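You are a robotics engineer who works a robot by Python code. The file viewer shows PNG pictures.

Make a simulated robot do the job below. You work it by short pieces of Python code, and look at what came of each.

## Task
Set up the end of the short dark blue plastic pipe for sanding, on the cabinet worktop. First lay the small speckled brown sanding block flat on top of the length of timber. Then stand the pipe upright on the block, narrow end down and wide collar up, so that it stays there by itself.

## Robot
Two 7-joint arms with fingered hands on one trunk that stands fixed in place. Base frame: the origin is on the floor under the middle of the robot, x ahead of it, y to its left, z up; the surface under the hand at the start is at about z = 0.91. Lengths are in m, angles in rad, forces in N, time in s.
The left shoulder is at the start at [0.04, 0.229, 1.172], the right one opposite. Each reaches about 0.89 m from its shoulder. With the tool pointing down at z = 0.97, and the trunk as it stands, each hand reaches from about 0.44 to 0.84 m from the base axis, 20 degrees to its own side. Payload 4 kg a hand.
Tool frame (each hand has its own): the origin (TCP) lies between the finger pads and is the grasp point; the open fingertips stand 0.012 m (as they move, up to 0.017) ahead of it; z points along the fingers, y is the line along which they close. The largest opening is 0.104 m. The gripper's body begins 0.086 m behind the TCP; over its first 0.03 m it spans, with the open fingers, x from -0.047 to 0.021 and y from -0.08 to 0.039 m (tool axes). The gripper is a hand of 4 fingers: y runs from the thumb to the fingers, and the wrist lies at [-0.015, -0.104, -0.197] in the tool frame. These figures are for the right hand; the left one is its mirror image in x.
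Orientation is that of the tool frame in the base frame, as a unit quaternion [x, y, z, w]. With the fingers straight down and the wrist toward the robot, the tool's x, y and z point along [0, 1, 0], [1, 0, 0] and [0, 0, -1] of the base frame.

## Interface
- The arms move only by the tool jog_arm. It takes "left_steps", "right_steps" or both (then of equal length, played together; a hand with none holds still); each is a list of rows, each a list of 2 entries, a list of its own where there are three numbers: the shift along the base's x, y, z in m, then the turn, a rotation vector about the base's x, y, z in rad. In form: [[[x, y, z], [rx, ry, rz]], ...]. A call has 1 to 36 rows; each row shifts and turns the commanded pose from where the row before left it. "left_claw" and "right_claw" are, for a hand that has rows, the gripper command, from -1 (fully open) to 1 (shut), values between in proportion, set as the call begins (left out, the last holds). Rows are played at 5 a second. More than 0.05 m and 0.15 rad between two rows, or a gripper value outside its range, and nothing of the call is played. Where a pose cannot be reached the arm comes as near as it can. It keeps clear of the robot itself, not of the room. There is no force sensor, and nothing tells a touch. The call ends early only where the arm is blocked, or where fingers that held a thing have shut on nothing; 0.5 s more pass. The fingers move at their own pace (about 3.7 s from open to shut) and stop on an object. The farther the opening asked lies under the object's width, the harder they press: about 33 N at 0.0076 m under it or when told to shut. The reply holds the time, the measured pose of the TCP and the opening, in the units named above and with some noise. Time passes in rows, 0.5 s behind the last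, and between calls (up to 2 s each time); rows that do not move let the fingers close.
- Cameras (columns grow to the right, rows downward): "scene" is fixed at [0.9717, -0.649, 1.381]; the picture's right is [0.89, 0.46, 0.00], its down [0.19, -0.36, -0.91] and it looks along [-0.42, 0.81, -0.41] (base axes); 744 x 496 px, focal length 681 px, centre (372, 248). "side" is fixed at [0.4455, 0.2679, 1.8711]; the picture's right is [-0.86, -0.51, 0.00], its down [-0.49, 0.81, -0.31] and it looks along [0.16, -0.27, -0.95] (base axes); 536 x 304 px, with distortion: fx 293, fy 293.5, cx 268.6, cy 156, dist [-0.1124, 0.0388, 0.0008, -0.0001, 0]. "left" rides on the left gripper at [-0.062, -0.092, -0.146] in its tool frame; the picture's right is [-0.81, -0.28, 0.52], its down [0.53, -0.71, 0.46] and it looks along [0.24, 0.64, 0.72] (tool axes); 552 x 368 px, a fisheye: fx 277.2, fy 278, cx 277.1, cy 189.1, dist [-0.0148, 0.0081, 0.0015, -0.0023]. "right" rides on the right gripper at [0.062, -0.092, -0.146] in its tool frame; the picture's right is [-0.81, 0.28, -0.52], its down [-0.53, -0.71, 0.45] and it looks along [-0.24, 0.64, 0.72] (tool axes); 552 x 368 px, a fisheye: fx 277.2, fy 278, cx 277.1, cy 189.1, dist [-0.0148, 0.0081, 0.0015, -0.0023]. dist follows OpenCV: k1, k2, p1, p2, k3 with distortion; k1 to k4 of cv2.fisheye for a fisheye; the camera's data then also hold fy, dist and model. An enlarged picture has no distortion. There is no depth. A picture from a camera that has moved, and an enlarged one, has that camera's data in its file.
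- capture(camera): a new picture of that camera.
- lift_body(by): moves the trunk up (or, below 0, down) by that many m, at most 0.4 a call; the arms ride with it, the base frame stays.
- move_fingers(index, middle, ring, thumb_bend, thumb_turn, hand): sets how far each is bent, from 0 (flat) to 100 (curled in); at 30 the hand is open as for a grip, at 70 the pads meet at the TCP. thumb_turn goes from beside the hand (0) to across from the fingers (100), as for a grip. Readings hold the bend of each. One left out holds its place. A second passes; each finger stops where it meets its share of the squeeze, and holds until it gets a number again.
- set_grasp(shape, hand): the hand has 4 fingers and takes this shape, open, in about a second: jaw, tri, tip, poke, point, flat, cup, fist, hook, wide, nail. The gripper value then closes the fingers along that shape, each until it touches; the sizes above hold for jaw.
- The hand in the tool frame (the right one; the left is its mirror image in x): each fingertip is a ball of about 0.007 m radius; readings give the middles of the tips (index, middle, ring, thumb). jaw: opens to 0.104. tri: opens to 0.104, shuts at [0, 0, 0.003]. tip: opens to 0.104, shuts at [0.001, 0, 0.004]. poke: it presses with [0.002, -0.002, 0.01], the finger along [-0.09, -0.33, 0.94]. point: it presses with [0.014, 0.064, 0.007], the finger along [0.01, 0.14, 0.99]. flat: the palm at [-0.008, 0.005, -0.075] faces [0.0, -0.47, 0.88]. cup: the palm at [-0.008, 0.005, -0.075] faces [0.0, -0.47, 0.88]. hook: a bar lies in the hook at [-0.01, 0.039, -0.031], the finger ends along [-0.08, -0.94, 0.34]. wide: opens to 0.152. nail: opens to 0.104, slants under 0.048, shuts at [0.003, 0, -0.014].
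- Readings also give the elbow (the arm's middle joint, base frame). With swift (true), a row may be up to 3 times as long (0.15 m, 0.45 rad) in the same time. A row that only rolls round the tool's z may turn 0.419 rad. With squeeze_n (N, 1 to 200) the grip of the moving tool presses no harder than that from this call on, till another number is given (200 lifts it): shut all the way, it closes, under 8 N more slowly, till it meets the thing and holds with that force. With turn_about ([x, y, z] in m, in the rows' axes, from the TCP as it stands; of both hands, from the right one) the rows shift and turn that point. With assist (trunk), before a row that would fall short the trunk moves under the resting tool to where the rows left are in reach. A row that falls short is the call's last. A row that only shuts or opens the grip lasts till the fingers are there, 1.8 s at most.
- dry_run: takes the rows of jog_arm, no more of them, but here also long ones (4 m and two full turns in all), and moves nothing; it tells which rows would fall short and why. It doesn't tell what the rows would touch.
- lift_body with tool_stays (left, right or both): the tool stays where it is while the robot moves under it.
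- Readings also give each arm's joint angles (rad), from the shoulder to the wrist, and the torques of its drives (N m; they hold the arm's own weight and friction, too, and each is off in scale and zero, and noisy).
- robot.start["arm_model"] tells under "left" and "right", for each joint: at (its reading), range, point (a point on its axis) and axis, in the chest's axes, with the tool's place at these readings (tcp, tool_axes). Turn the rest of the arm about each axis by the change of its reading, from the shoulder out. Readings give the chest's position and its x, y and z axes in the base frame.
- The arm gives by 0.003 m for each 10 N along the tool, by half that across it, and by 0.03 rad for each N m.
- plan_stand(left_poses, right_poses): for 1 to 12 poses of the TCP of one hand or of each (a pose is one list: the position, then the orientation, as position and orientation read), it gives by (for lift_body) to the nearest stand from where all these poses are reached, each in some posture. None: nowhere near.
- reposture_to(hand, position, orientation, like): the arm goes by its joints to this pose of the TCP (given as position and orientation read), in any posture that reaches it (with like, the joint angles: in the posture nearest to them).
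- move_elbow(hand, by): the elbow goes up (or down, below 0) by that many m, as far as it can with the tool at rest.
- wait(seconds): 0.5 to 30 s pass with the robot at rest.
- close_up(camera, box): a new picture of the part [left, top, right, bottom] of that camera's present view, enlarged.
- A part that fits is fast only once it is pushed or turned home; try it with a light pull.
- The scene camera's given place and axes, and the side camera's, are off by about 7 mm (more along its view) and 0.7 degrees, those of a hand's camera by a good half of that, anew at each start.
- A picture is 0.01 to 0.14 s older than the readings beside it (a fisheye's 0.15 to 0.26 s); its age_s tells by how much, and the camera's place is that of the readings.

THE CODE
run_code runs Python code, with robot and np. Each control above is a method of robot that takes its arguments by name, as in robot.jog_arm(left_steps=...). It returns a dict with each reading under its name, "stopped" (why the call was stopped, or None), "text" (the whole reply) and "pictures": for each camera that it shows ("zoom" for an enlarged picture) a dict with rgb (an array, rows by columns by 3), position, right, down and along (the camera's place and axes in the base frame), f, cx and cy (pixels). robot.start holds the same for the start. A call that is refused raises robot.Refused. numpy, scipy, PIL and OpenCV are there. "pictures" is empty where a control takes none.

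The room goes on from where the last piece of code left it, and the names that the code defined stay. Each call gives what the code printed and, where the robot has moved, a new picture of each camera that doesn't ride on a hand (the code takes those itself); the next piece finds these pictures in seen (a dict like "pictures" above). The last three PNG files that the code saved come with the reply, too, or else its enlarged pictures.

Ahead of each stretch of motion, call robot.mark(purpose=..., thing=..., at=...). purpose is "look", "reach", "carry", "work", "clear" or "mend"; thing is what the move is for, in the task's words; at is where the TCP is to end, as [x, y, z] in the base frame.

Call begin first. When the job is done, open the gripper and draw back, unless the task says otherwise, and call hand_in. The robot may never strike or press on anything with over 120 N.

Request:
begin()

```text
The code runs in /workdir/runs/start0.
t: 0.0
left_position: [0.4753, 0.1966, 1.1812]
left_orientation: [0.706, 0.708, 0.001, -0.001]
left_gripper_width: 0.1036
left_shape: jaw
left_bend: [30.0, 30.0, 30.0, 30.0, 97.0]
left_fingertips: [[-0.0056, 0.0582, 0.0029], [0.0118, 0.0589, 0.0032], [0.0286, 0.0603, -0.0002], [0.0002, -0.0582, 0.0012]]
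left_joint angles: [2.135, 0.942, -1.532, 2.117, 1.501, -1.567, 1.173]
left_joint torques: [12.28, -3.94, 8.8, -2.4, -0.8, 0.28, 0.05]
left_elbow: [0.2311, 0.4917, 1.2973]
right_position: [0.5848, -0.2524, 1.1744]
right_orientation: [0.707, 0.707, 0.0, 0.001]
right_gripper_width: 0.1036
right_shape: jaw
right_bend: [30.0, 30.0, 30.0, 30.0, 97.0]
right_fingertips: [[0.0063, 0.0579, 0.0033], [-0.0116, 0.0583, 0.0048], [-0.0286, 0.0586, 0.0], [0.0, -0.0595, 0.0022]]
right_joint angles: [1.646, 0.84, -1.044, 1.745, -1.936, 1.7, -2.361]
right_joint torques: [15.26, 0.31, 7.51, -0.65, -0.38, -0.72, -0.21]
right_elbow: [0.2872, -0.4688, 1.2067]
trunk travel left (down, up): [-0.378, 0.129]
chest position: [0.0162, -0.0004, 1.1712]
chest axes: [[0.9999, 0.0004, -0.0136], [-0.0004, 1.0, 0.0], [0.0136, 0.0, 0.9999]]
at 0 s; pictures: scene, side
```

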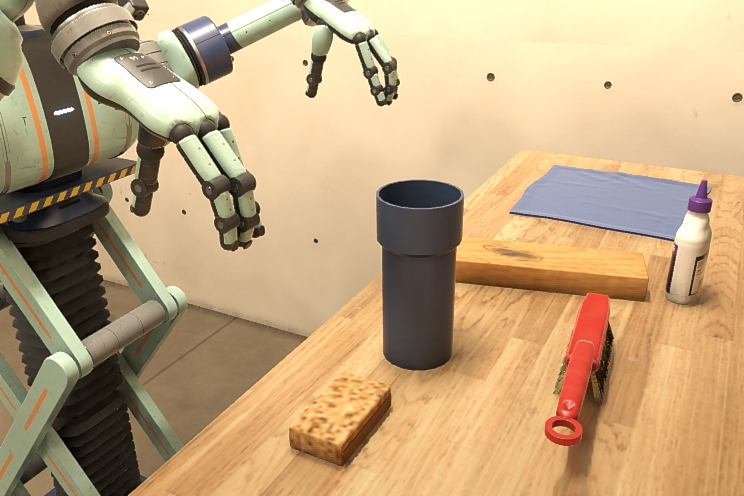

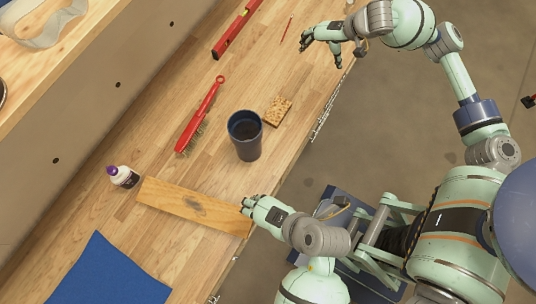

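```python
from PIL import Image
import json
print(robot.start.keys())
for k,v in robot.start['pictures'].items():
    print(k,{a:b for a,b in v.items() if a!='rgb'})
print(robot.start['arm_model'])
z1=robot.close_up(camera='scene',box=[270,340,430,480])['pictures']['zoom']
z2=robot.close_up(camera='scene',box=[320,160,520,390])['pictures']['zoom']
z3=robot.close_up(camera='scene',box=[430,200,700,330])['pictures']['zoom']
for z in (z1,z2,z3): print({a:b for a,b in z.items() if a!='rgb'}, z['rgb'].shape)
```

```text
dict_keys(['stopped', 'text', 't', 'left_position', 'left_orientation', 'left_gripper_width', 'left_shape', 'left_bend', 'left_fingertips', 'left_joint angles', 'left_joint torques', 'left_elbow', 'right_position', 'right_orientation', 'right_gripper_width', 'right_shape', 'right_bend', 'right_fingertips', 'right_joint angles', 'right_joint torques', 'right_elbow', 'trunk travel left (down, up)', 'chest position', 'chest axes', 'pictures', 'arm_model'])
scene {'position': array([ 0.9717, -0.649 ,  1.381 ]), 'right': array([0.8856, 0.4645, 0.    ]), 'down': array([ 0.1903, -0.3629, -0.9122]), 'along': array([-0.4237,  0.8078, -0.4097]), 'f': 681.4, 'cx': 372.0, 'cy': 248.0, 'age_s': 0.101}
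right {'position': array([ 0.4934, -0.1888,  1.3207]), 'right': array([ 0.2755, -0.8086,  0.5199]), 'down': array([-0.7135, -0.5344, -0.4531]), 'along': array([ 0.6442, -0.246 , -0.7242]), 'f': 277.2, 'cx': 277.1, 'cy': 189.1, 'fy': 278.0, 'dist': array([-0.0148,  0.0081,  0.0015, -0.0023]), 'model': 'fisheye', 'age_s': 0.201}
left {'position': array([0.3833, 0.1343, 1.3285]), 'right': array([-0.2723, -0.8108, -0.5181]), 'down': array([-0.7137,  0.5313, -0.4565]), 'along': array([ 0.6454,  0.2455, -0.7233]), 'f': 277.2, 'cx': 277.1, 'cy': 189.1, 'fy': 278.0, 'dist': array([-0.0148,  0.0081,  0.0015, -0.0023]), 'model': 'fisheye', 'age_s': 0.231}
side {'position': array([0.4455, 0.2679, 1.8711]), 'right': array([-0.8578, -0.514 ,  0.    ]), 'down': array([-0.488 ,  0.8145, -0.3139]), 'along': array([ 0.1613, -0.2692, -0.9495]), 'f': 293.0, 'cx': 268.6, 'cy': 156.0, 'fy': 293.5, 'dist': array([-1.124e-01,  3.880e-02,  8.000e-04, -1.000e-04,  0.000e+00]), 'model': 'radial', 'age_s': 0.086}
{'left': {'at': [2.13419, 0.94248, -1.53327, 2.11691, 1.50098, -1.568, 1.17338], 'range': [[-1.15192, 2.96706], [-0.40143, 2.56563], [-2.56563, 2.56563], [0.03491, 2.51327], [-2.86234, 2.86234], [-2.00713, 2.00713], [-3.00197, 3.00197]], 'point': [[0.0241, 0.1579, 0.0007], [0.0241, 0.2289, 0.0007], [0.075, 0.3125, 0.0338], [0.2138, 0.4898, 0.1255], [0.2678, 0.4084, 0.1653], [0.3334, 0.2106, 0.2162], [0.3677, 0.2107, 0.1732]], 'axis': [[0.0, -1.0, 0.0], [-0.5455, 0.0, 0.8381], [-0.4926, -0.8091, -0.3206], [0.5706, -0.0221, -0.8209], [-0.3057, 0.9221, -0.2373], [-0.7205, -0.3869, -0.5755], [-0.6233, -0.0024, 0.782]], 'slides': [False, False, False, False, False, False, False], 'tcp': [0.4432, 0.1962, 0.0218], 'tool_axes': [[-0.0014, 1.0, 0.002], [0.9996, 0.0013, 0.0272], [0.0271, 0.002, -0.9996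]]}, 'right': {'at': [1.64497, 0.83898, -1.04388, 1.74585, -1.9347, 1.70047, -2.36195], 'range': [[-1.15192, 2.96706], [-0.40143, 2.56563], [-2.56563, 2.56563], [0.03491, 2.51327], [-2.86234, 2.86234], [-2.00713, 2.00713], [-3.00197, 3.00197]], 'point': [[0.0241, -0.1579, 0.0007], [0.0241, -0.2289, 0.0007], [0.0929, -0.3058, 0.0067], [0.2715, -0.4676, 0.0378], [0.3422, -0.4164, 0.0969], [0.4433, -0.2665, 0.2125], [0.4776, -0.2667, 0.1694]], 'axis': [[0.0, -1.0, 0.0], [0.0877, 0.0, -0.9961], [0.6656, -0.744, 0.0586], [-0.4485, -0.336, 0.8282], [0.4714, 0.6984, 0.5386], [-0.55, 0.7102, -0.4395], [0.6227, -0.002, -0.7825]], 'slides': [False, False, False, False, False, False, False], 'tcp': [0.553, -0.252, 0.018], 'tool_axes': [[0.0001, 1.0, -0.0024], [0.9997, -0.0001, 0.0264], [0.0264, -0.0024, -0.9996]]}}
{'position': array([ 0.9717, -0.649 ,  1.381 ]), 'right': array([0.8856, 0.4645, 0.    ]), 'down': array([ 0.1903, -0.3629, -0.9122]), 'along': array([-0.4237,  0.8078, -0.4097]), 'f': 2414.0, 'cx': 449.9, 'cy': -325.9, 'age_s': 0.101} (496, 744, 3)
{'position': array([ 0.9717, -0.649 ,  1.381 ]), 'right': array([0.8856, 0.4645, 0.    ]), 'down': array([ 0.1903, -0.3629, -0.9122]), 'along': array([-0.4237,  0.8078, -0.4097]), 'f': 1469.4, 'cx': 268.5, 'cy': 189.8, 'age_s': 0.101} (496, 744, 3)
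{'position': array([ 0.9717, -0.649 ,  1.381 ]), 'right': array([0.8856, 0.4645, 0.    ]), 'down': array([ 0.1903, -0.3629, -0.9122]), 'along': array([-0.4237,  0.8078, -0.4097]), 'f': 1877.6, 'cx': -159.8, 'cy': 201.2, 'age_s': 0.101} (496, 744, 3)
at 0 s; pictures: 002_zoom.png, 003_zoom.png, 004_zoom.png
```

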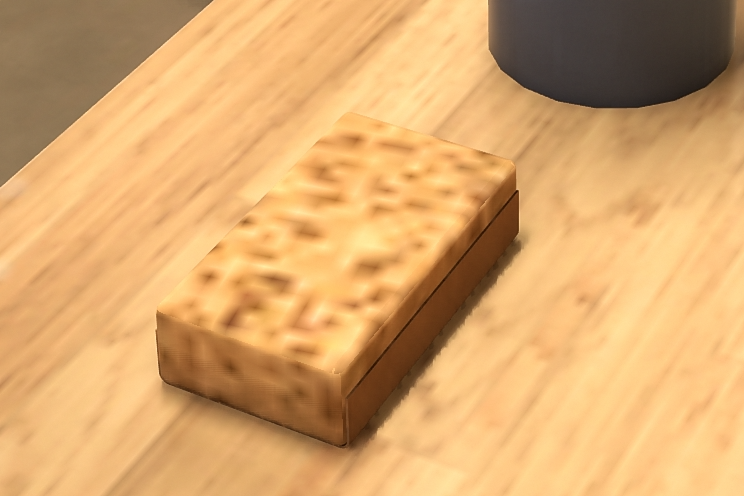

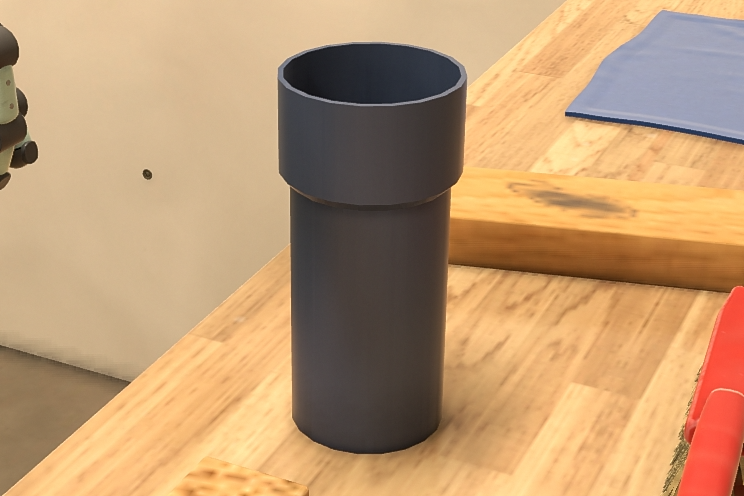

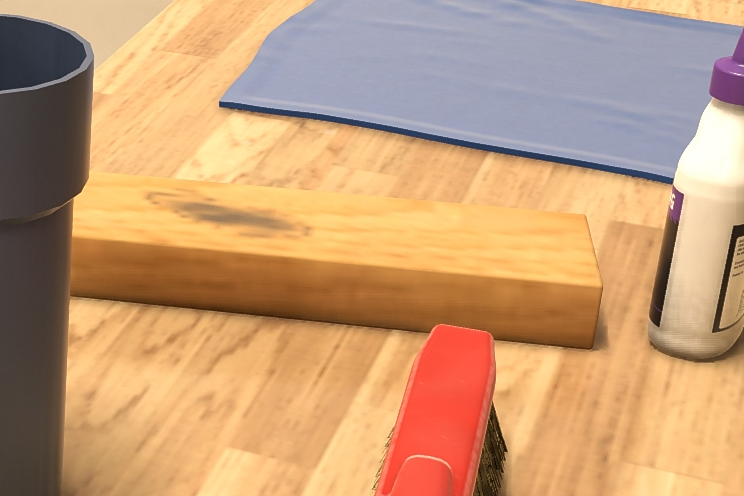

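```python
s1=robot.close_up(camera='side',box=[210,85,310,170])['pictures']['zoom']
s2=robot.close_up(camera='side',box=[120,160,270,250])['pictures']['zoom']
r0=robot.capture(camera='right')['pictures']['right']
l0=robot.capture(camera='left')['pictures']['left']
Image.fromarray(s1['rgb']).resize((1072,608),Image.LANCZOS).save('s1.png')
Image.fromarray(s2['rgb']).resize((1072,608),Image.LANCZOS).save('s2.png')
Image.fromarray(np.hstack([l0['rgb'],r0['rgb']])).save('h.png')
for z in (s1,s2): print({a:b for a,b in z.items() if a!='rgb'}, z['rgb'].shape)
```

```text
{'position': array([0.4455, 0.2679, 1.8711]), 'right': array([-0.8578, -0.514 ,  0.    ]), 'down': array([-0.488 ,  0.8145, -0.3139]), 'along': array([ 0.1613, -0.2692, -0.9495]), 'f': 1047.8, 'cx': 299.2, 'cy': 256.2, 'age_s': 0.086} (306, 536, 3)
{'position': array([0.4455, 0.2679, 1.8711]), 'right': array([-0.8578, -0.514 ,  0.    ]), 'down': array([-0.488 ,  0.8145, -0.3139]), 'along': array([ 0.1613, -0.2692, -0.9495]), 'f': 961.7, 'cx': 518.8, 'cy': -13.3, 'age_s': 0.086} (306, 536, 3)
at 0 s; pictures: s1.png, s2.png, h.png
```

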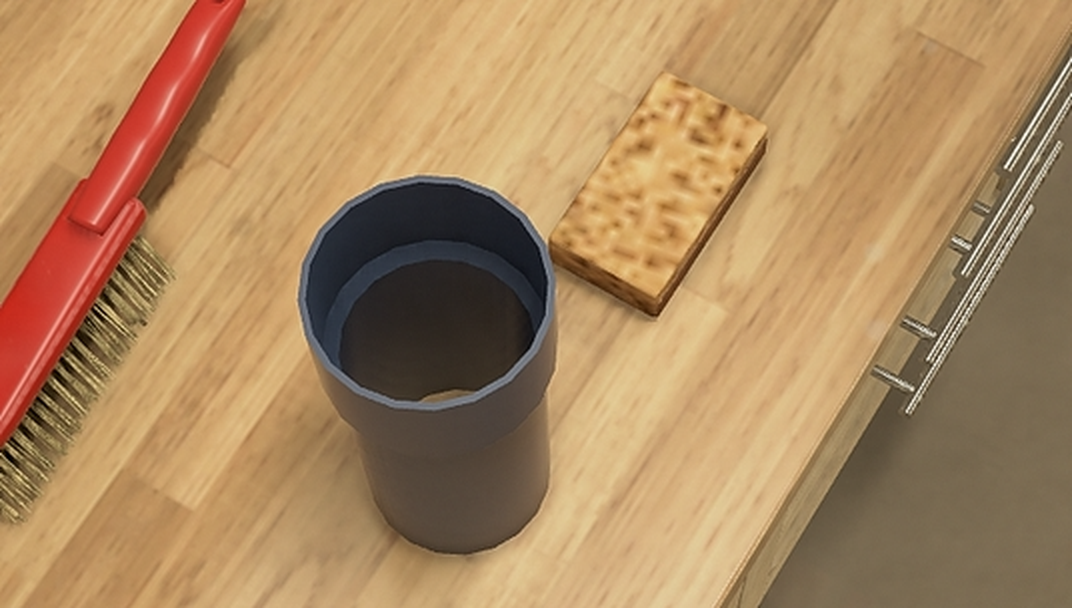

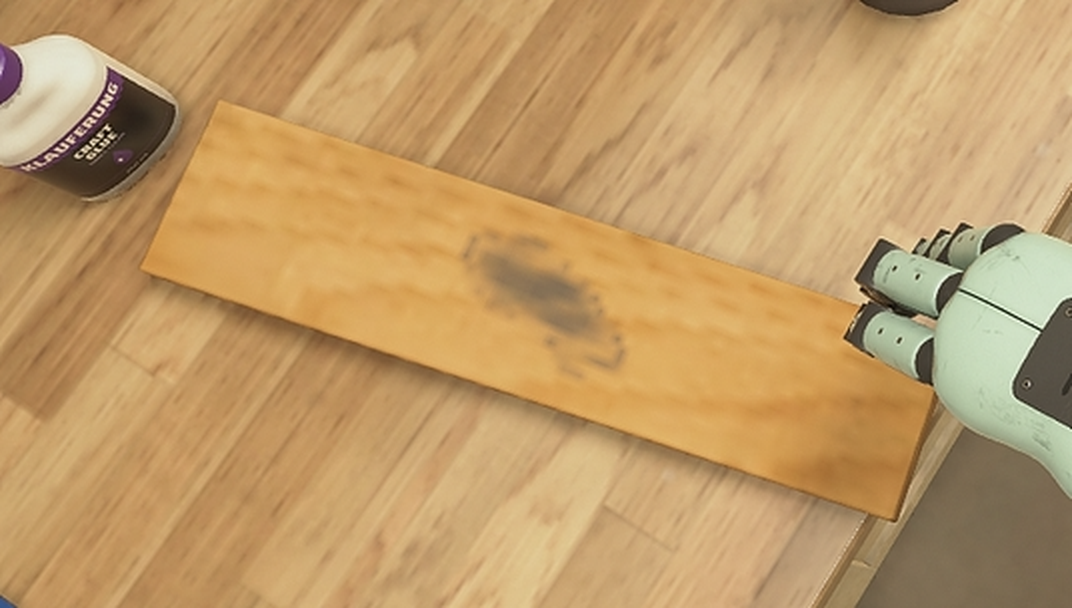

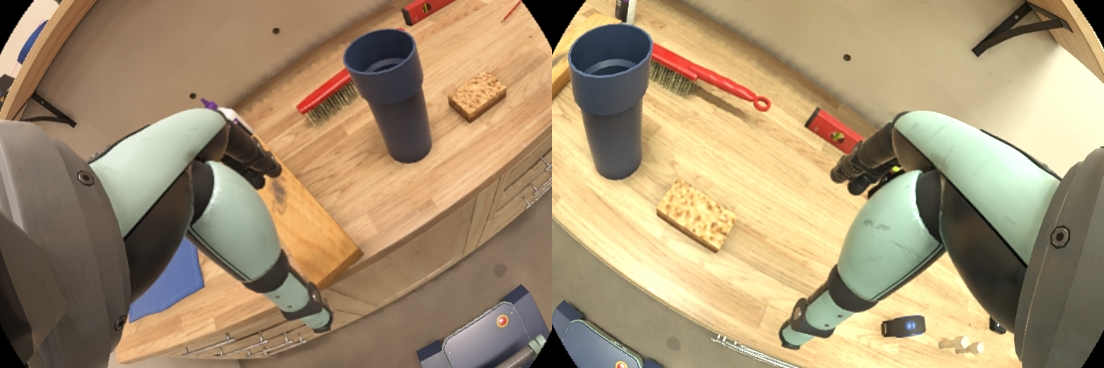

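```python
import cv2
from scipy.spatial.transform import Rotation as R
def ray(c,u,v):
    fy=c.get('fy',c['f'])
    K=np.array([[c['f'],0,c['cx']],[0,fy,c['cy']],[0,0,1.]])
    if c.get('model')=='fisheye':
        p=cv2.fisheye.undistortPoints(np.array([[[u,v]]],float),K,np.array(c['dist'],float))[0,0]
    elif 'dist' in c:
        p=cv2.undistortPoints(np.array([[[u,v]]],float),K,np.array(c['dist'],float))[0,0]
    else: p=[(u-c['cx'])/c['f'],(v-c['cy'])/fy]
    d=np.array(c['along'])+p[0]*np.array(c['right'])+p[1]*np.array(c['down'])
    return np.array(c['position'],float),d/np.linalg.norm(d)
def onz(c,u,v,z):
    o,d=ray(c,u,v); return o+d*(z-o[2])/d[2]
def tri(*obs):
    A=np.zeros((3,3));b=np.zeros(3);rs=[ray(*o) for o in obs]
    for o,d in rs:
        M=np.eye(3)-np.outer(d,d);A+=M;b+=M@o
    p=np.linalg.solve(A,b)
    return p,[round(float(np.linalg.norm(np.cross(p-o,d))),4) for o,d in rs]
def proj(c,P):
    P=np.atleast_2d(P)-np.array(c['position'])
    Q=np.stack([P@np.array(c['right']),P@np.array(c['down']),P@np.array(c['along'])],1)
    fy=c.get('fy',c['f'])
    K=np.array([[c['f'],0,c['cx']],[0,fy,c['cy']],[0,0,1.]])
    if c.get('model')=='fisheye':
        return cv2.fisheye.projectPoints(Q[None],np.zeros(3),np.zeros(3),K,np.array(c['dist'],float))[0][0]
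    elif 'dist' in c:
        return cv2.projectPoints(Q,np.zeros(3),np.zeros(3),K,np.array(c['dist'],float))[0][:,0]
    return np.stack([c['cx']+c['f']*Q[:,0]/Q[:,2],c['cy']+fy*Q[:,1]/Q[:,2]],1)
np.set_printoptions(precision=4,suppress=True)
S=lambda u,v:(u/2,v*306/608)
# block top corners
for a,b in [((158,311),(767,126)),((340,374),(667,72)),((516,162),(551,240)),((349,112),(657,296))]:
    print(tri((z1,*a),(s1,*S(*b))))
print('timber')
for a,b in [((601,286),(220,100)),((585,214),(141,268))]:
    print(tri((z3,*a),(s2,*S(*b))))
print(tri((z2,372,73),(s1,*S(428,292))))
rz=robot.close_up(camera='right',box=[0,10,220,270])['pictures']['zoom']
lz=robot.close_up(camera='left',box=[320,15,530,175])['pictures']['zoom']
lz2=robot.close_up(camera='left',box=[200,110,400,300])['pictures']['zoom']
for n,z in (('rz',rz),('lz',lz),('lz2',lz2)):
    print({a:b for a,b in z.items() if a!='rgb'}, z['rgb'].shape)
    h,w=z['rgb'].shape[:2]
    Image.fromarray(z['rgb']).resize((2*w,2*h),Image.LANCZOS).save(n+'.png')
```

```text
(array([ 0.6408, -0.2084,  0.9413]), [0.0066, 0.0066])
(array([ 0.6994, -0.2089,  0.9423]), [0.0071, 0.0071])
(array([ 0.7   , -0.1002,  0.9422]), [0.006, 0.006])
(array([ 0.6407, -0.1005,  0.942 ]), [0.0064, 0.0064])
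timber
(array([0.9156, 0.2718, 0.9551]), [0.0037, 0.0037])
(array([0.8957, 0.3571, 0.9559]), [0.0042, 0.0042])
(array([0.6797, 0.0145, 1.1224]), [0.0043, 0.0043])
{'position': array([ 0.4934, -0.1888,  1.3207]), 'right': array([ 0.2755, -0.8086,  0.5199]), 'down': array([-0.7135, -0.5344, -0.4531]), 'along': array([ 0.6442, -0.246 , -0.7242]), 'f': 209.8, 'cx': 449.8, 'cy': 449.8, 'age_s': 0.201} (552, 552, 3)
{'position': array([0.3833, 0.1343, 1.3285]), 'right': array([-0.2723, -0.8108, -0.5181]), 'down': array([-0.7137,  0.5313, -0.4565]), 'along': array([ 0.6454,  0.2455, -0.7233]), 'f': 360.8, 'cx': -56.5, 'cy': 493.9, 'age_s': 0.231} (552, 552, 3)
{'position': array([0.3833, 0.1343, 1.3285]), 'right': array([-0.2723, -0.8108, -0.5181]), 'down': array([-0.7137,  0.5313, -0.4565]), 'along': array([ 0.6454,  0.2455, -0.7233]), 'f': 680.9, 'cx': 206.3, 'cy': 227.7, 'age_s': 0.231} (552, 552, 3)
at 0 s; pictures: rz.png, lz.png, lz2.png
```

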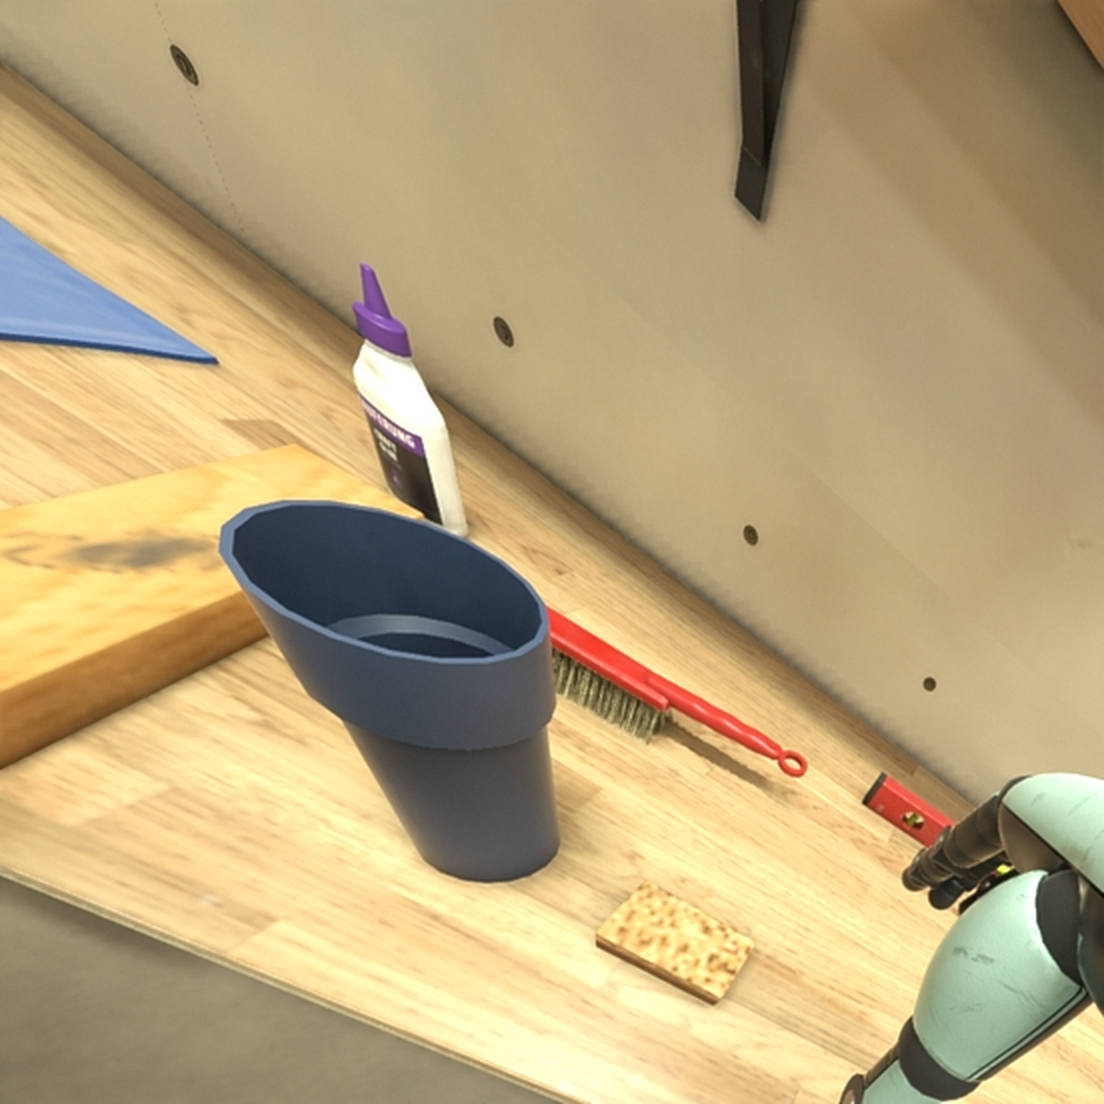

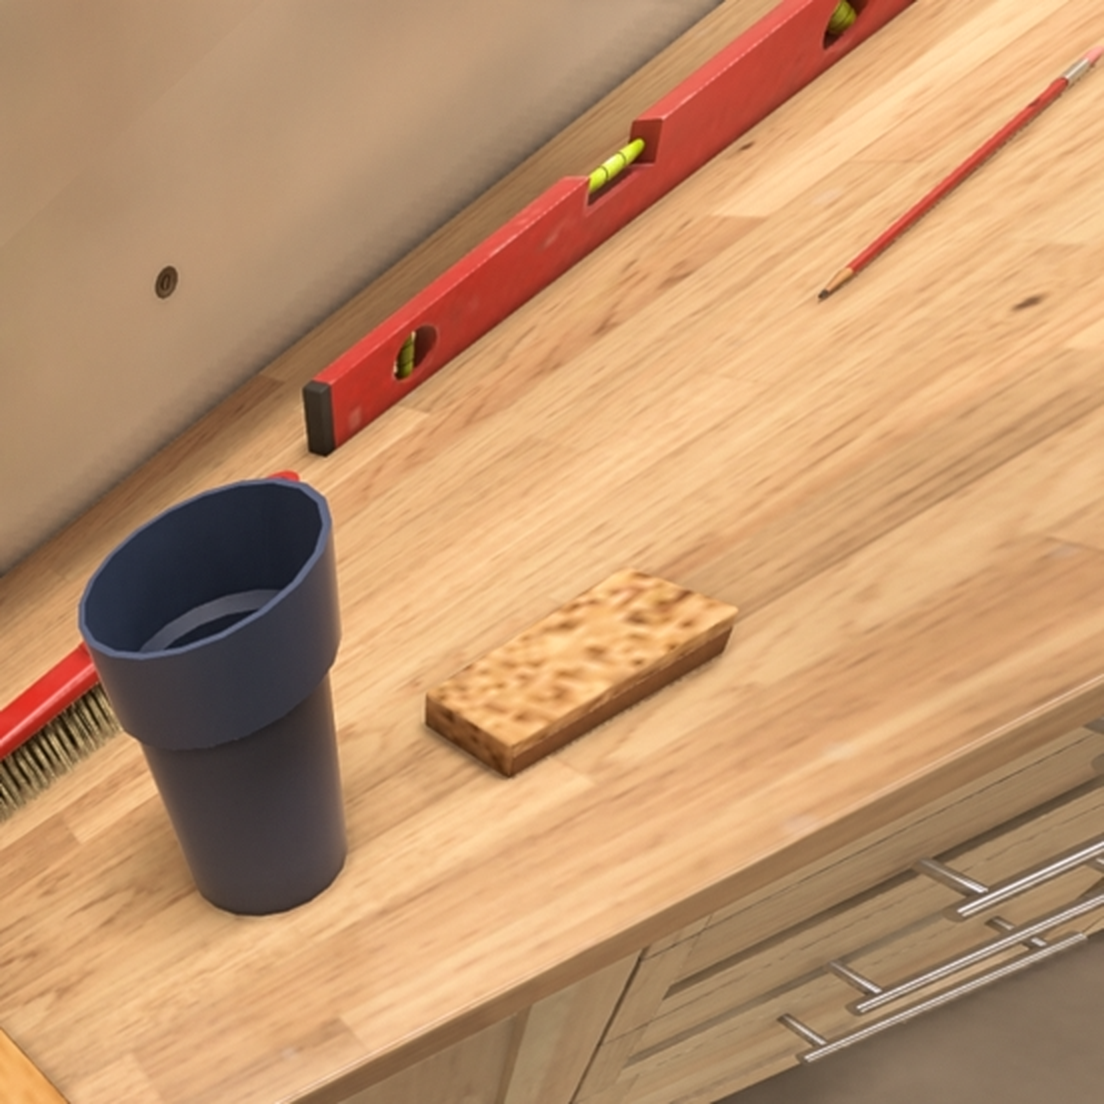

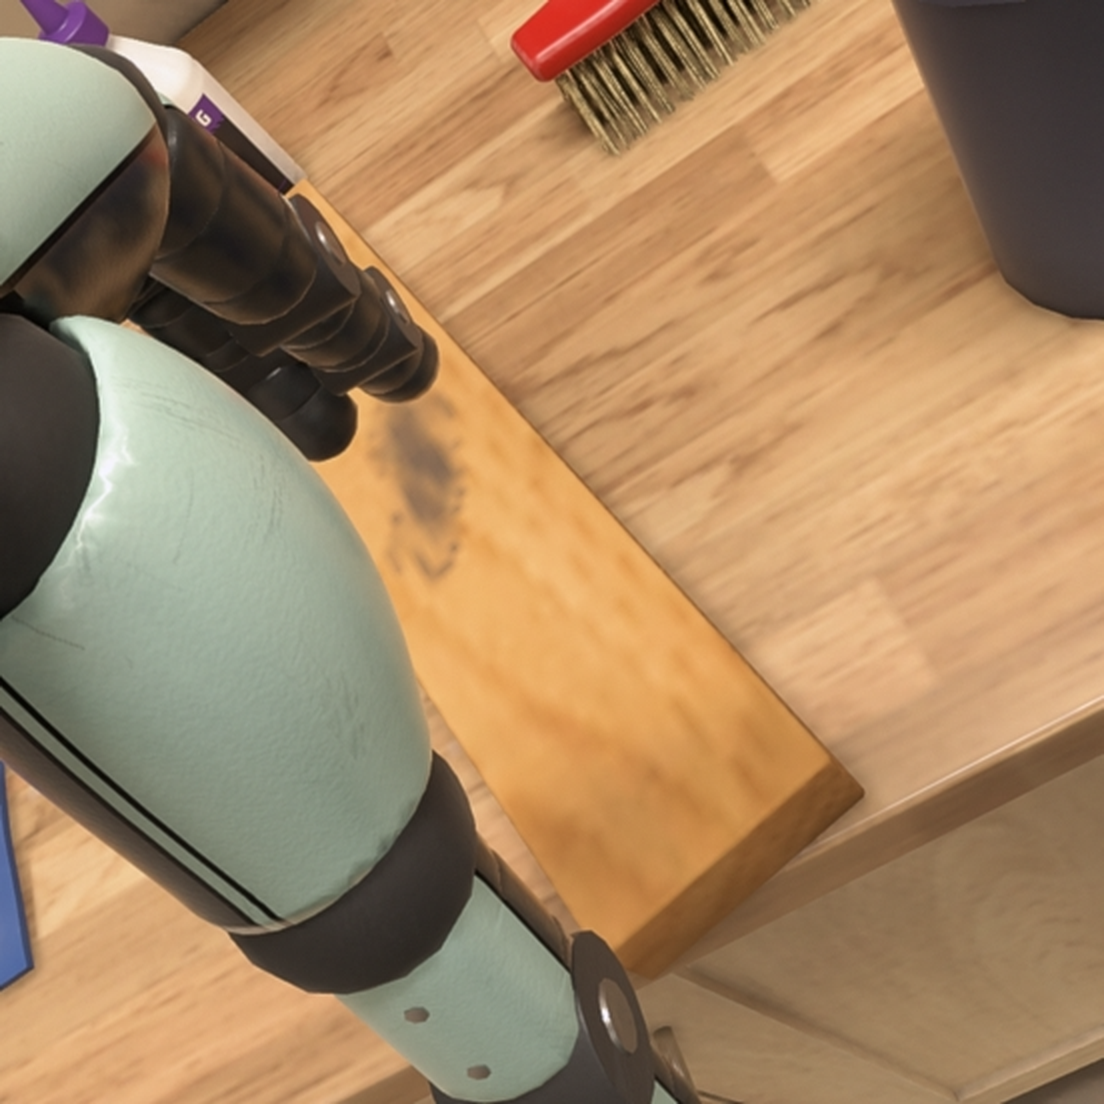

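```python
def cu(cam,box,name,k=2):
    z=robot.close_up(camera=cam,box=box)['pictures']['zoom']
    h,w=z['rgb'].shape[:2]
    Image.fromarray(z['rgb']).resize((k*w,k*h),Image.LANCZOS).save(name+'.png')
    print(name,z['f'],z['cx'],z['cy'],z['rgb'].shape)
    return z
rz2=cu('right',[100,172,192,256],'rz2')
lz3=cu('left',[442,66,512,126],'lz3')
s3=cu('side',[255,88,305,134],'s3')
```

```text
rz2 1231.7 943.3 142.3 (552, 552, 3)
lz3 953.5 -663.0 719.8 (552, 552, 3)
s3 1932.6 192.0 451.4 (306, 536, 3)
at 0 s; pictures: rz2.png, lz3.png, s3.png
```

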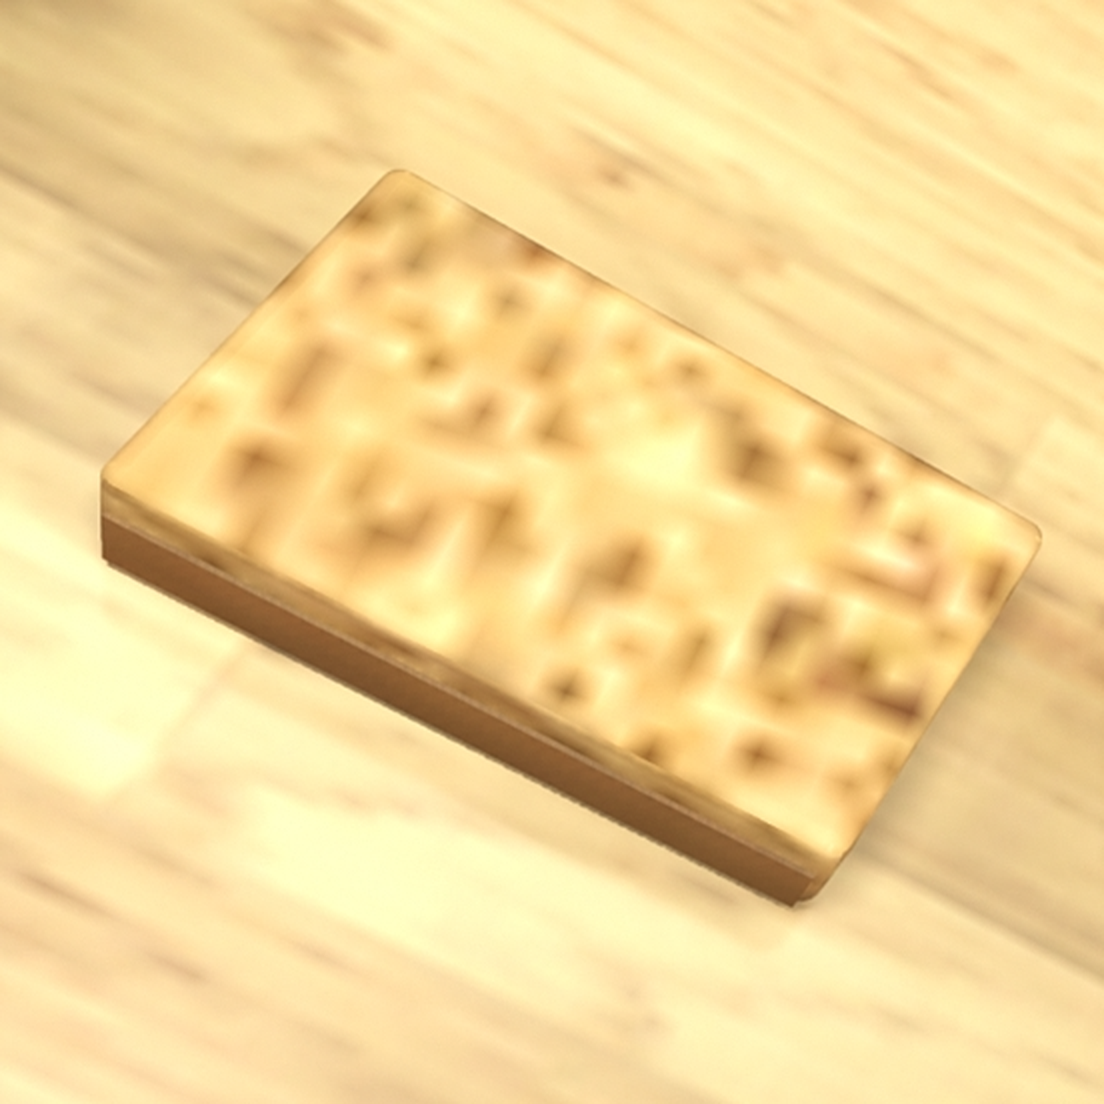

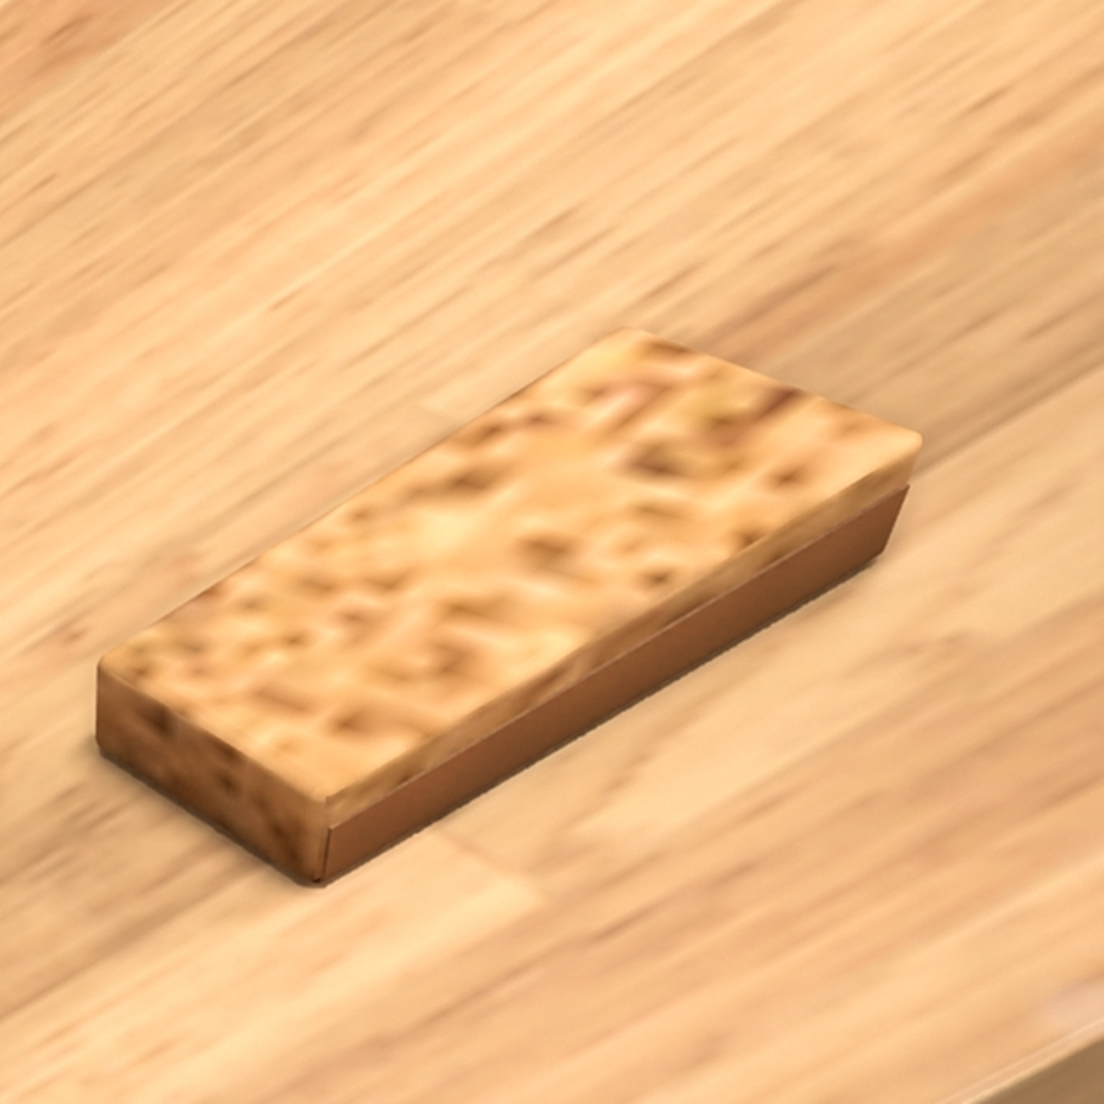

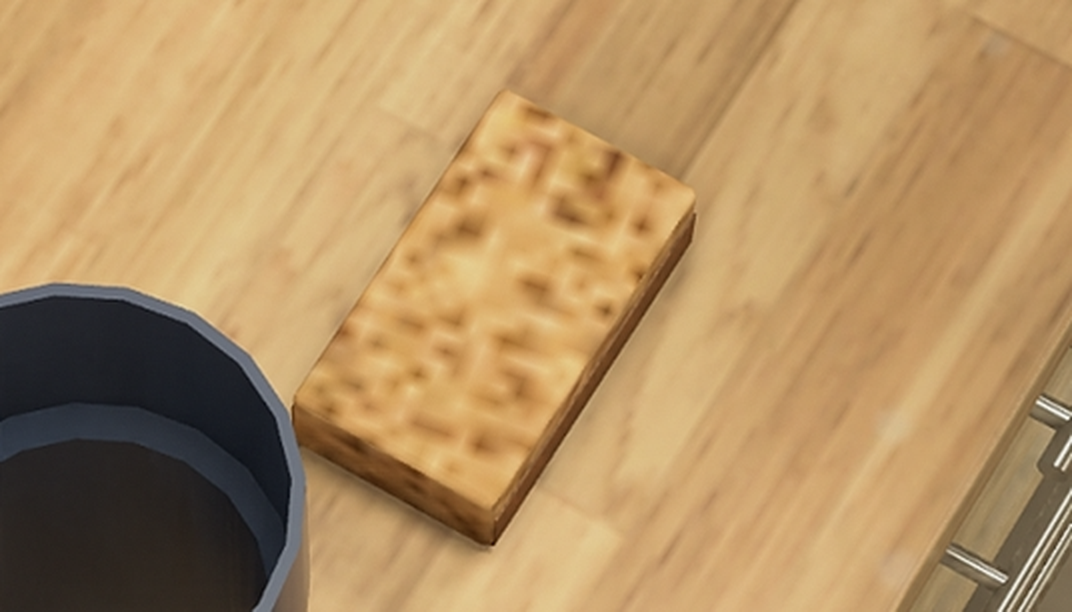

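```python
from PIL import ImageDraw
def tips(st,h):
    Rm=R.from_quat(st[h+'_orientation']); return Rm.apply(np.array(st[h+'_fingertips']))+np.array(st[h+'_position'])
st0=robot.start
def mark(z,P,k=2,rad=None):
    h,w=z['rgb'].shape[:2]
    im=Image.fromarray(z['rgb']).resize((k*w,k*h),Image.LANCZOS);d=ImageDraw.Draw(im)
    for p,(u,v) in zip(np.atleast_2d(P),proj(z,P)*k):
        r=3 if rad is None else k*z['f']*rad/((p-z['position'])@z['along'])
        d.ellipse([u-r,v-r,u+r,v+r],outline=(255,0,0))
    return im
a=robot.close_up(camera='scene',box=[115,160,285,265])['pictures']['zoom']
b=robot.close_up(camera='scene',box=[290,45,415,120])['pictures']['zoom']
c=robot.close_up(camera='side',box=[285,20,365,78])['pictures']['zoom']
fa,fb,fc=a,b,c
mark(a,tips(st0,'right'),1,.007).save('a.png');mark(b,tips(st0,'left'),1,.007).save('b.png');mark(c,tips(st0,'right'),2,.007).save('c.png')
print(proj(a,tips(st0,'right')),proj(b,tips(st0,'left')),2*proj(c,tips(st0,'right')),2*proj(lz2,tips(st0,'left')),2*proj(rz,tips(st0,'right')),sep='\n')
```

```text
[[560.6154 309.1231]
 [501.6555 350.645 ]
 [439.028  359.4699]
 [ 66.9257 211.3269]]
[[497.5354 362.5526]
 [533.9336 349.9707]
 [570.8998 323.0407]
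 [ 89.3976 304.5124]]
[[291.1751 365.6993]
 [319.0614 324.2785]
 [348.0992 271.2465]
 [665.1436 526.0415]]
[[ 355.6034  403.1832]
 [ 270.939   458.2954]
 [ 177.8621  496.5704]
 [ 574.5685 1178.9242]]
[[ 918.2811  883.945 ]
 [ 943.6574  902.9549]
 [ 973.916   915.4009]
 [ 849.9084 1128.7998]]
at 0 s; pictures: a.png, b.png, c.png
```

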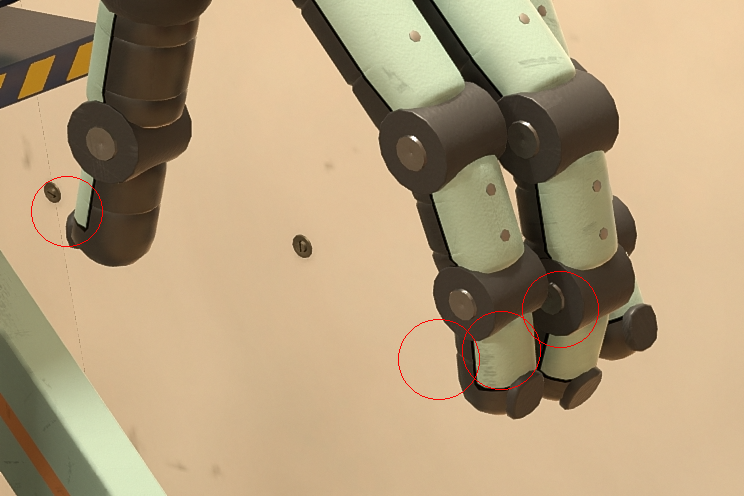

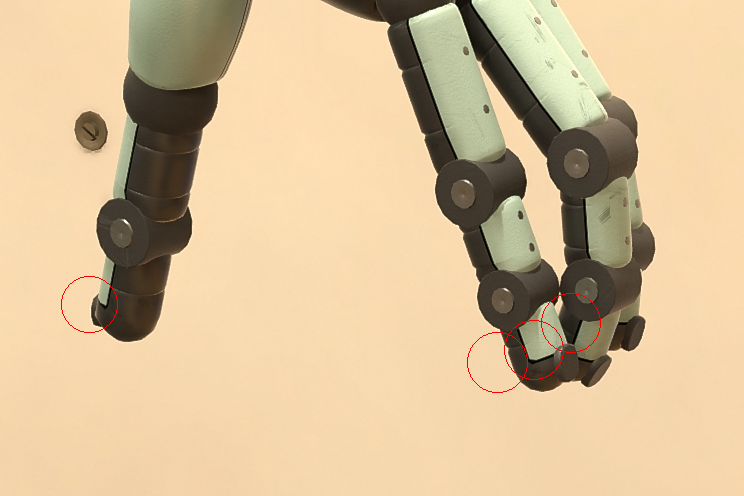

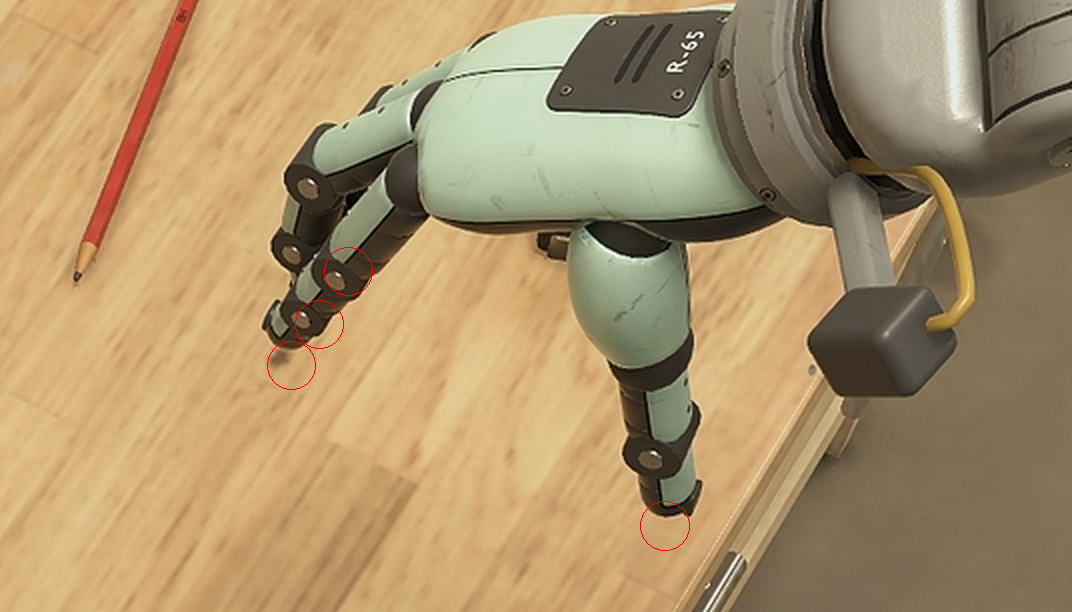

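```python
ra=robot.close_up(camera='right',box=[190,160,390,360])['pictures']['zoom']
la=robot.close_up(camera='left',box=[200,145,400,345])['pictures']['zoom']
sd=robot.close_up(camera='side',box=[225,180,305,235])['pictures']['zoom']
mark(ra,tips(st0,'right'),2,.007).save('a.png');mark(la,tips(st0,'left'),2,.007).save('b.png');mark(sd,tips(st0,'left'),2,.007).save('c.png')
print(2*proj(ra,tips(st0,'right')),2*proj(la,tips(st0,'left')),sep='\n')
```

```text
[[527.5625  98.0379]
 [603.0383 154.5782]
 [693.0351 191.5961]
 [324.2041 826.2999]]
[[358.2279 175.1038]
 [278.9476 226.7113]
 [191.7897 262.5523]
 [563.2685 901.5136]]
at 0 s; pictures: a.png, b.png, c.png
```

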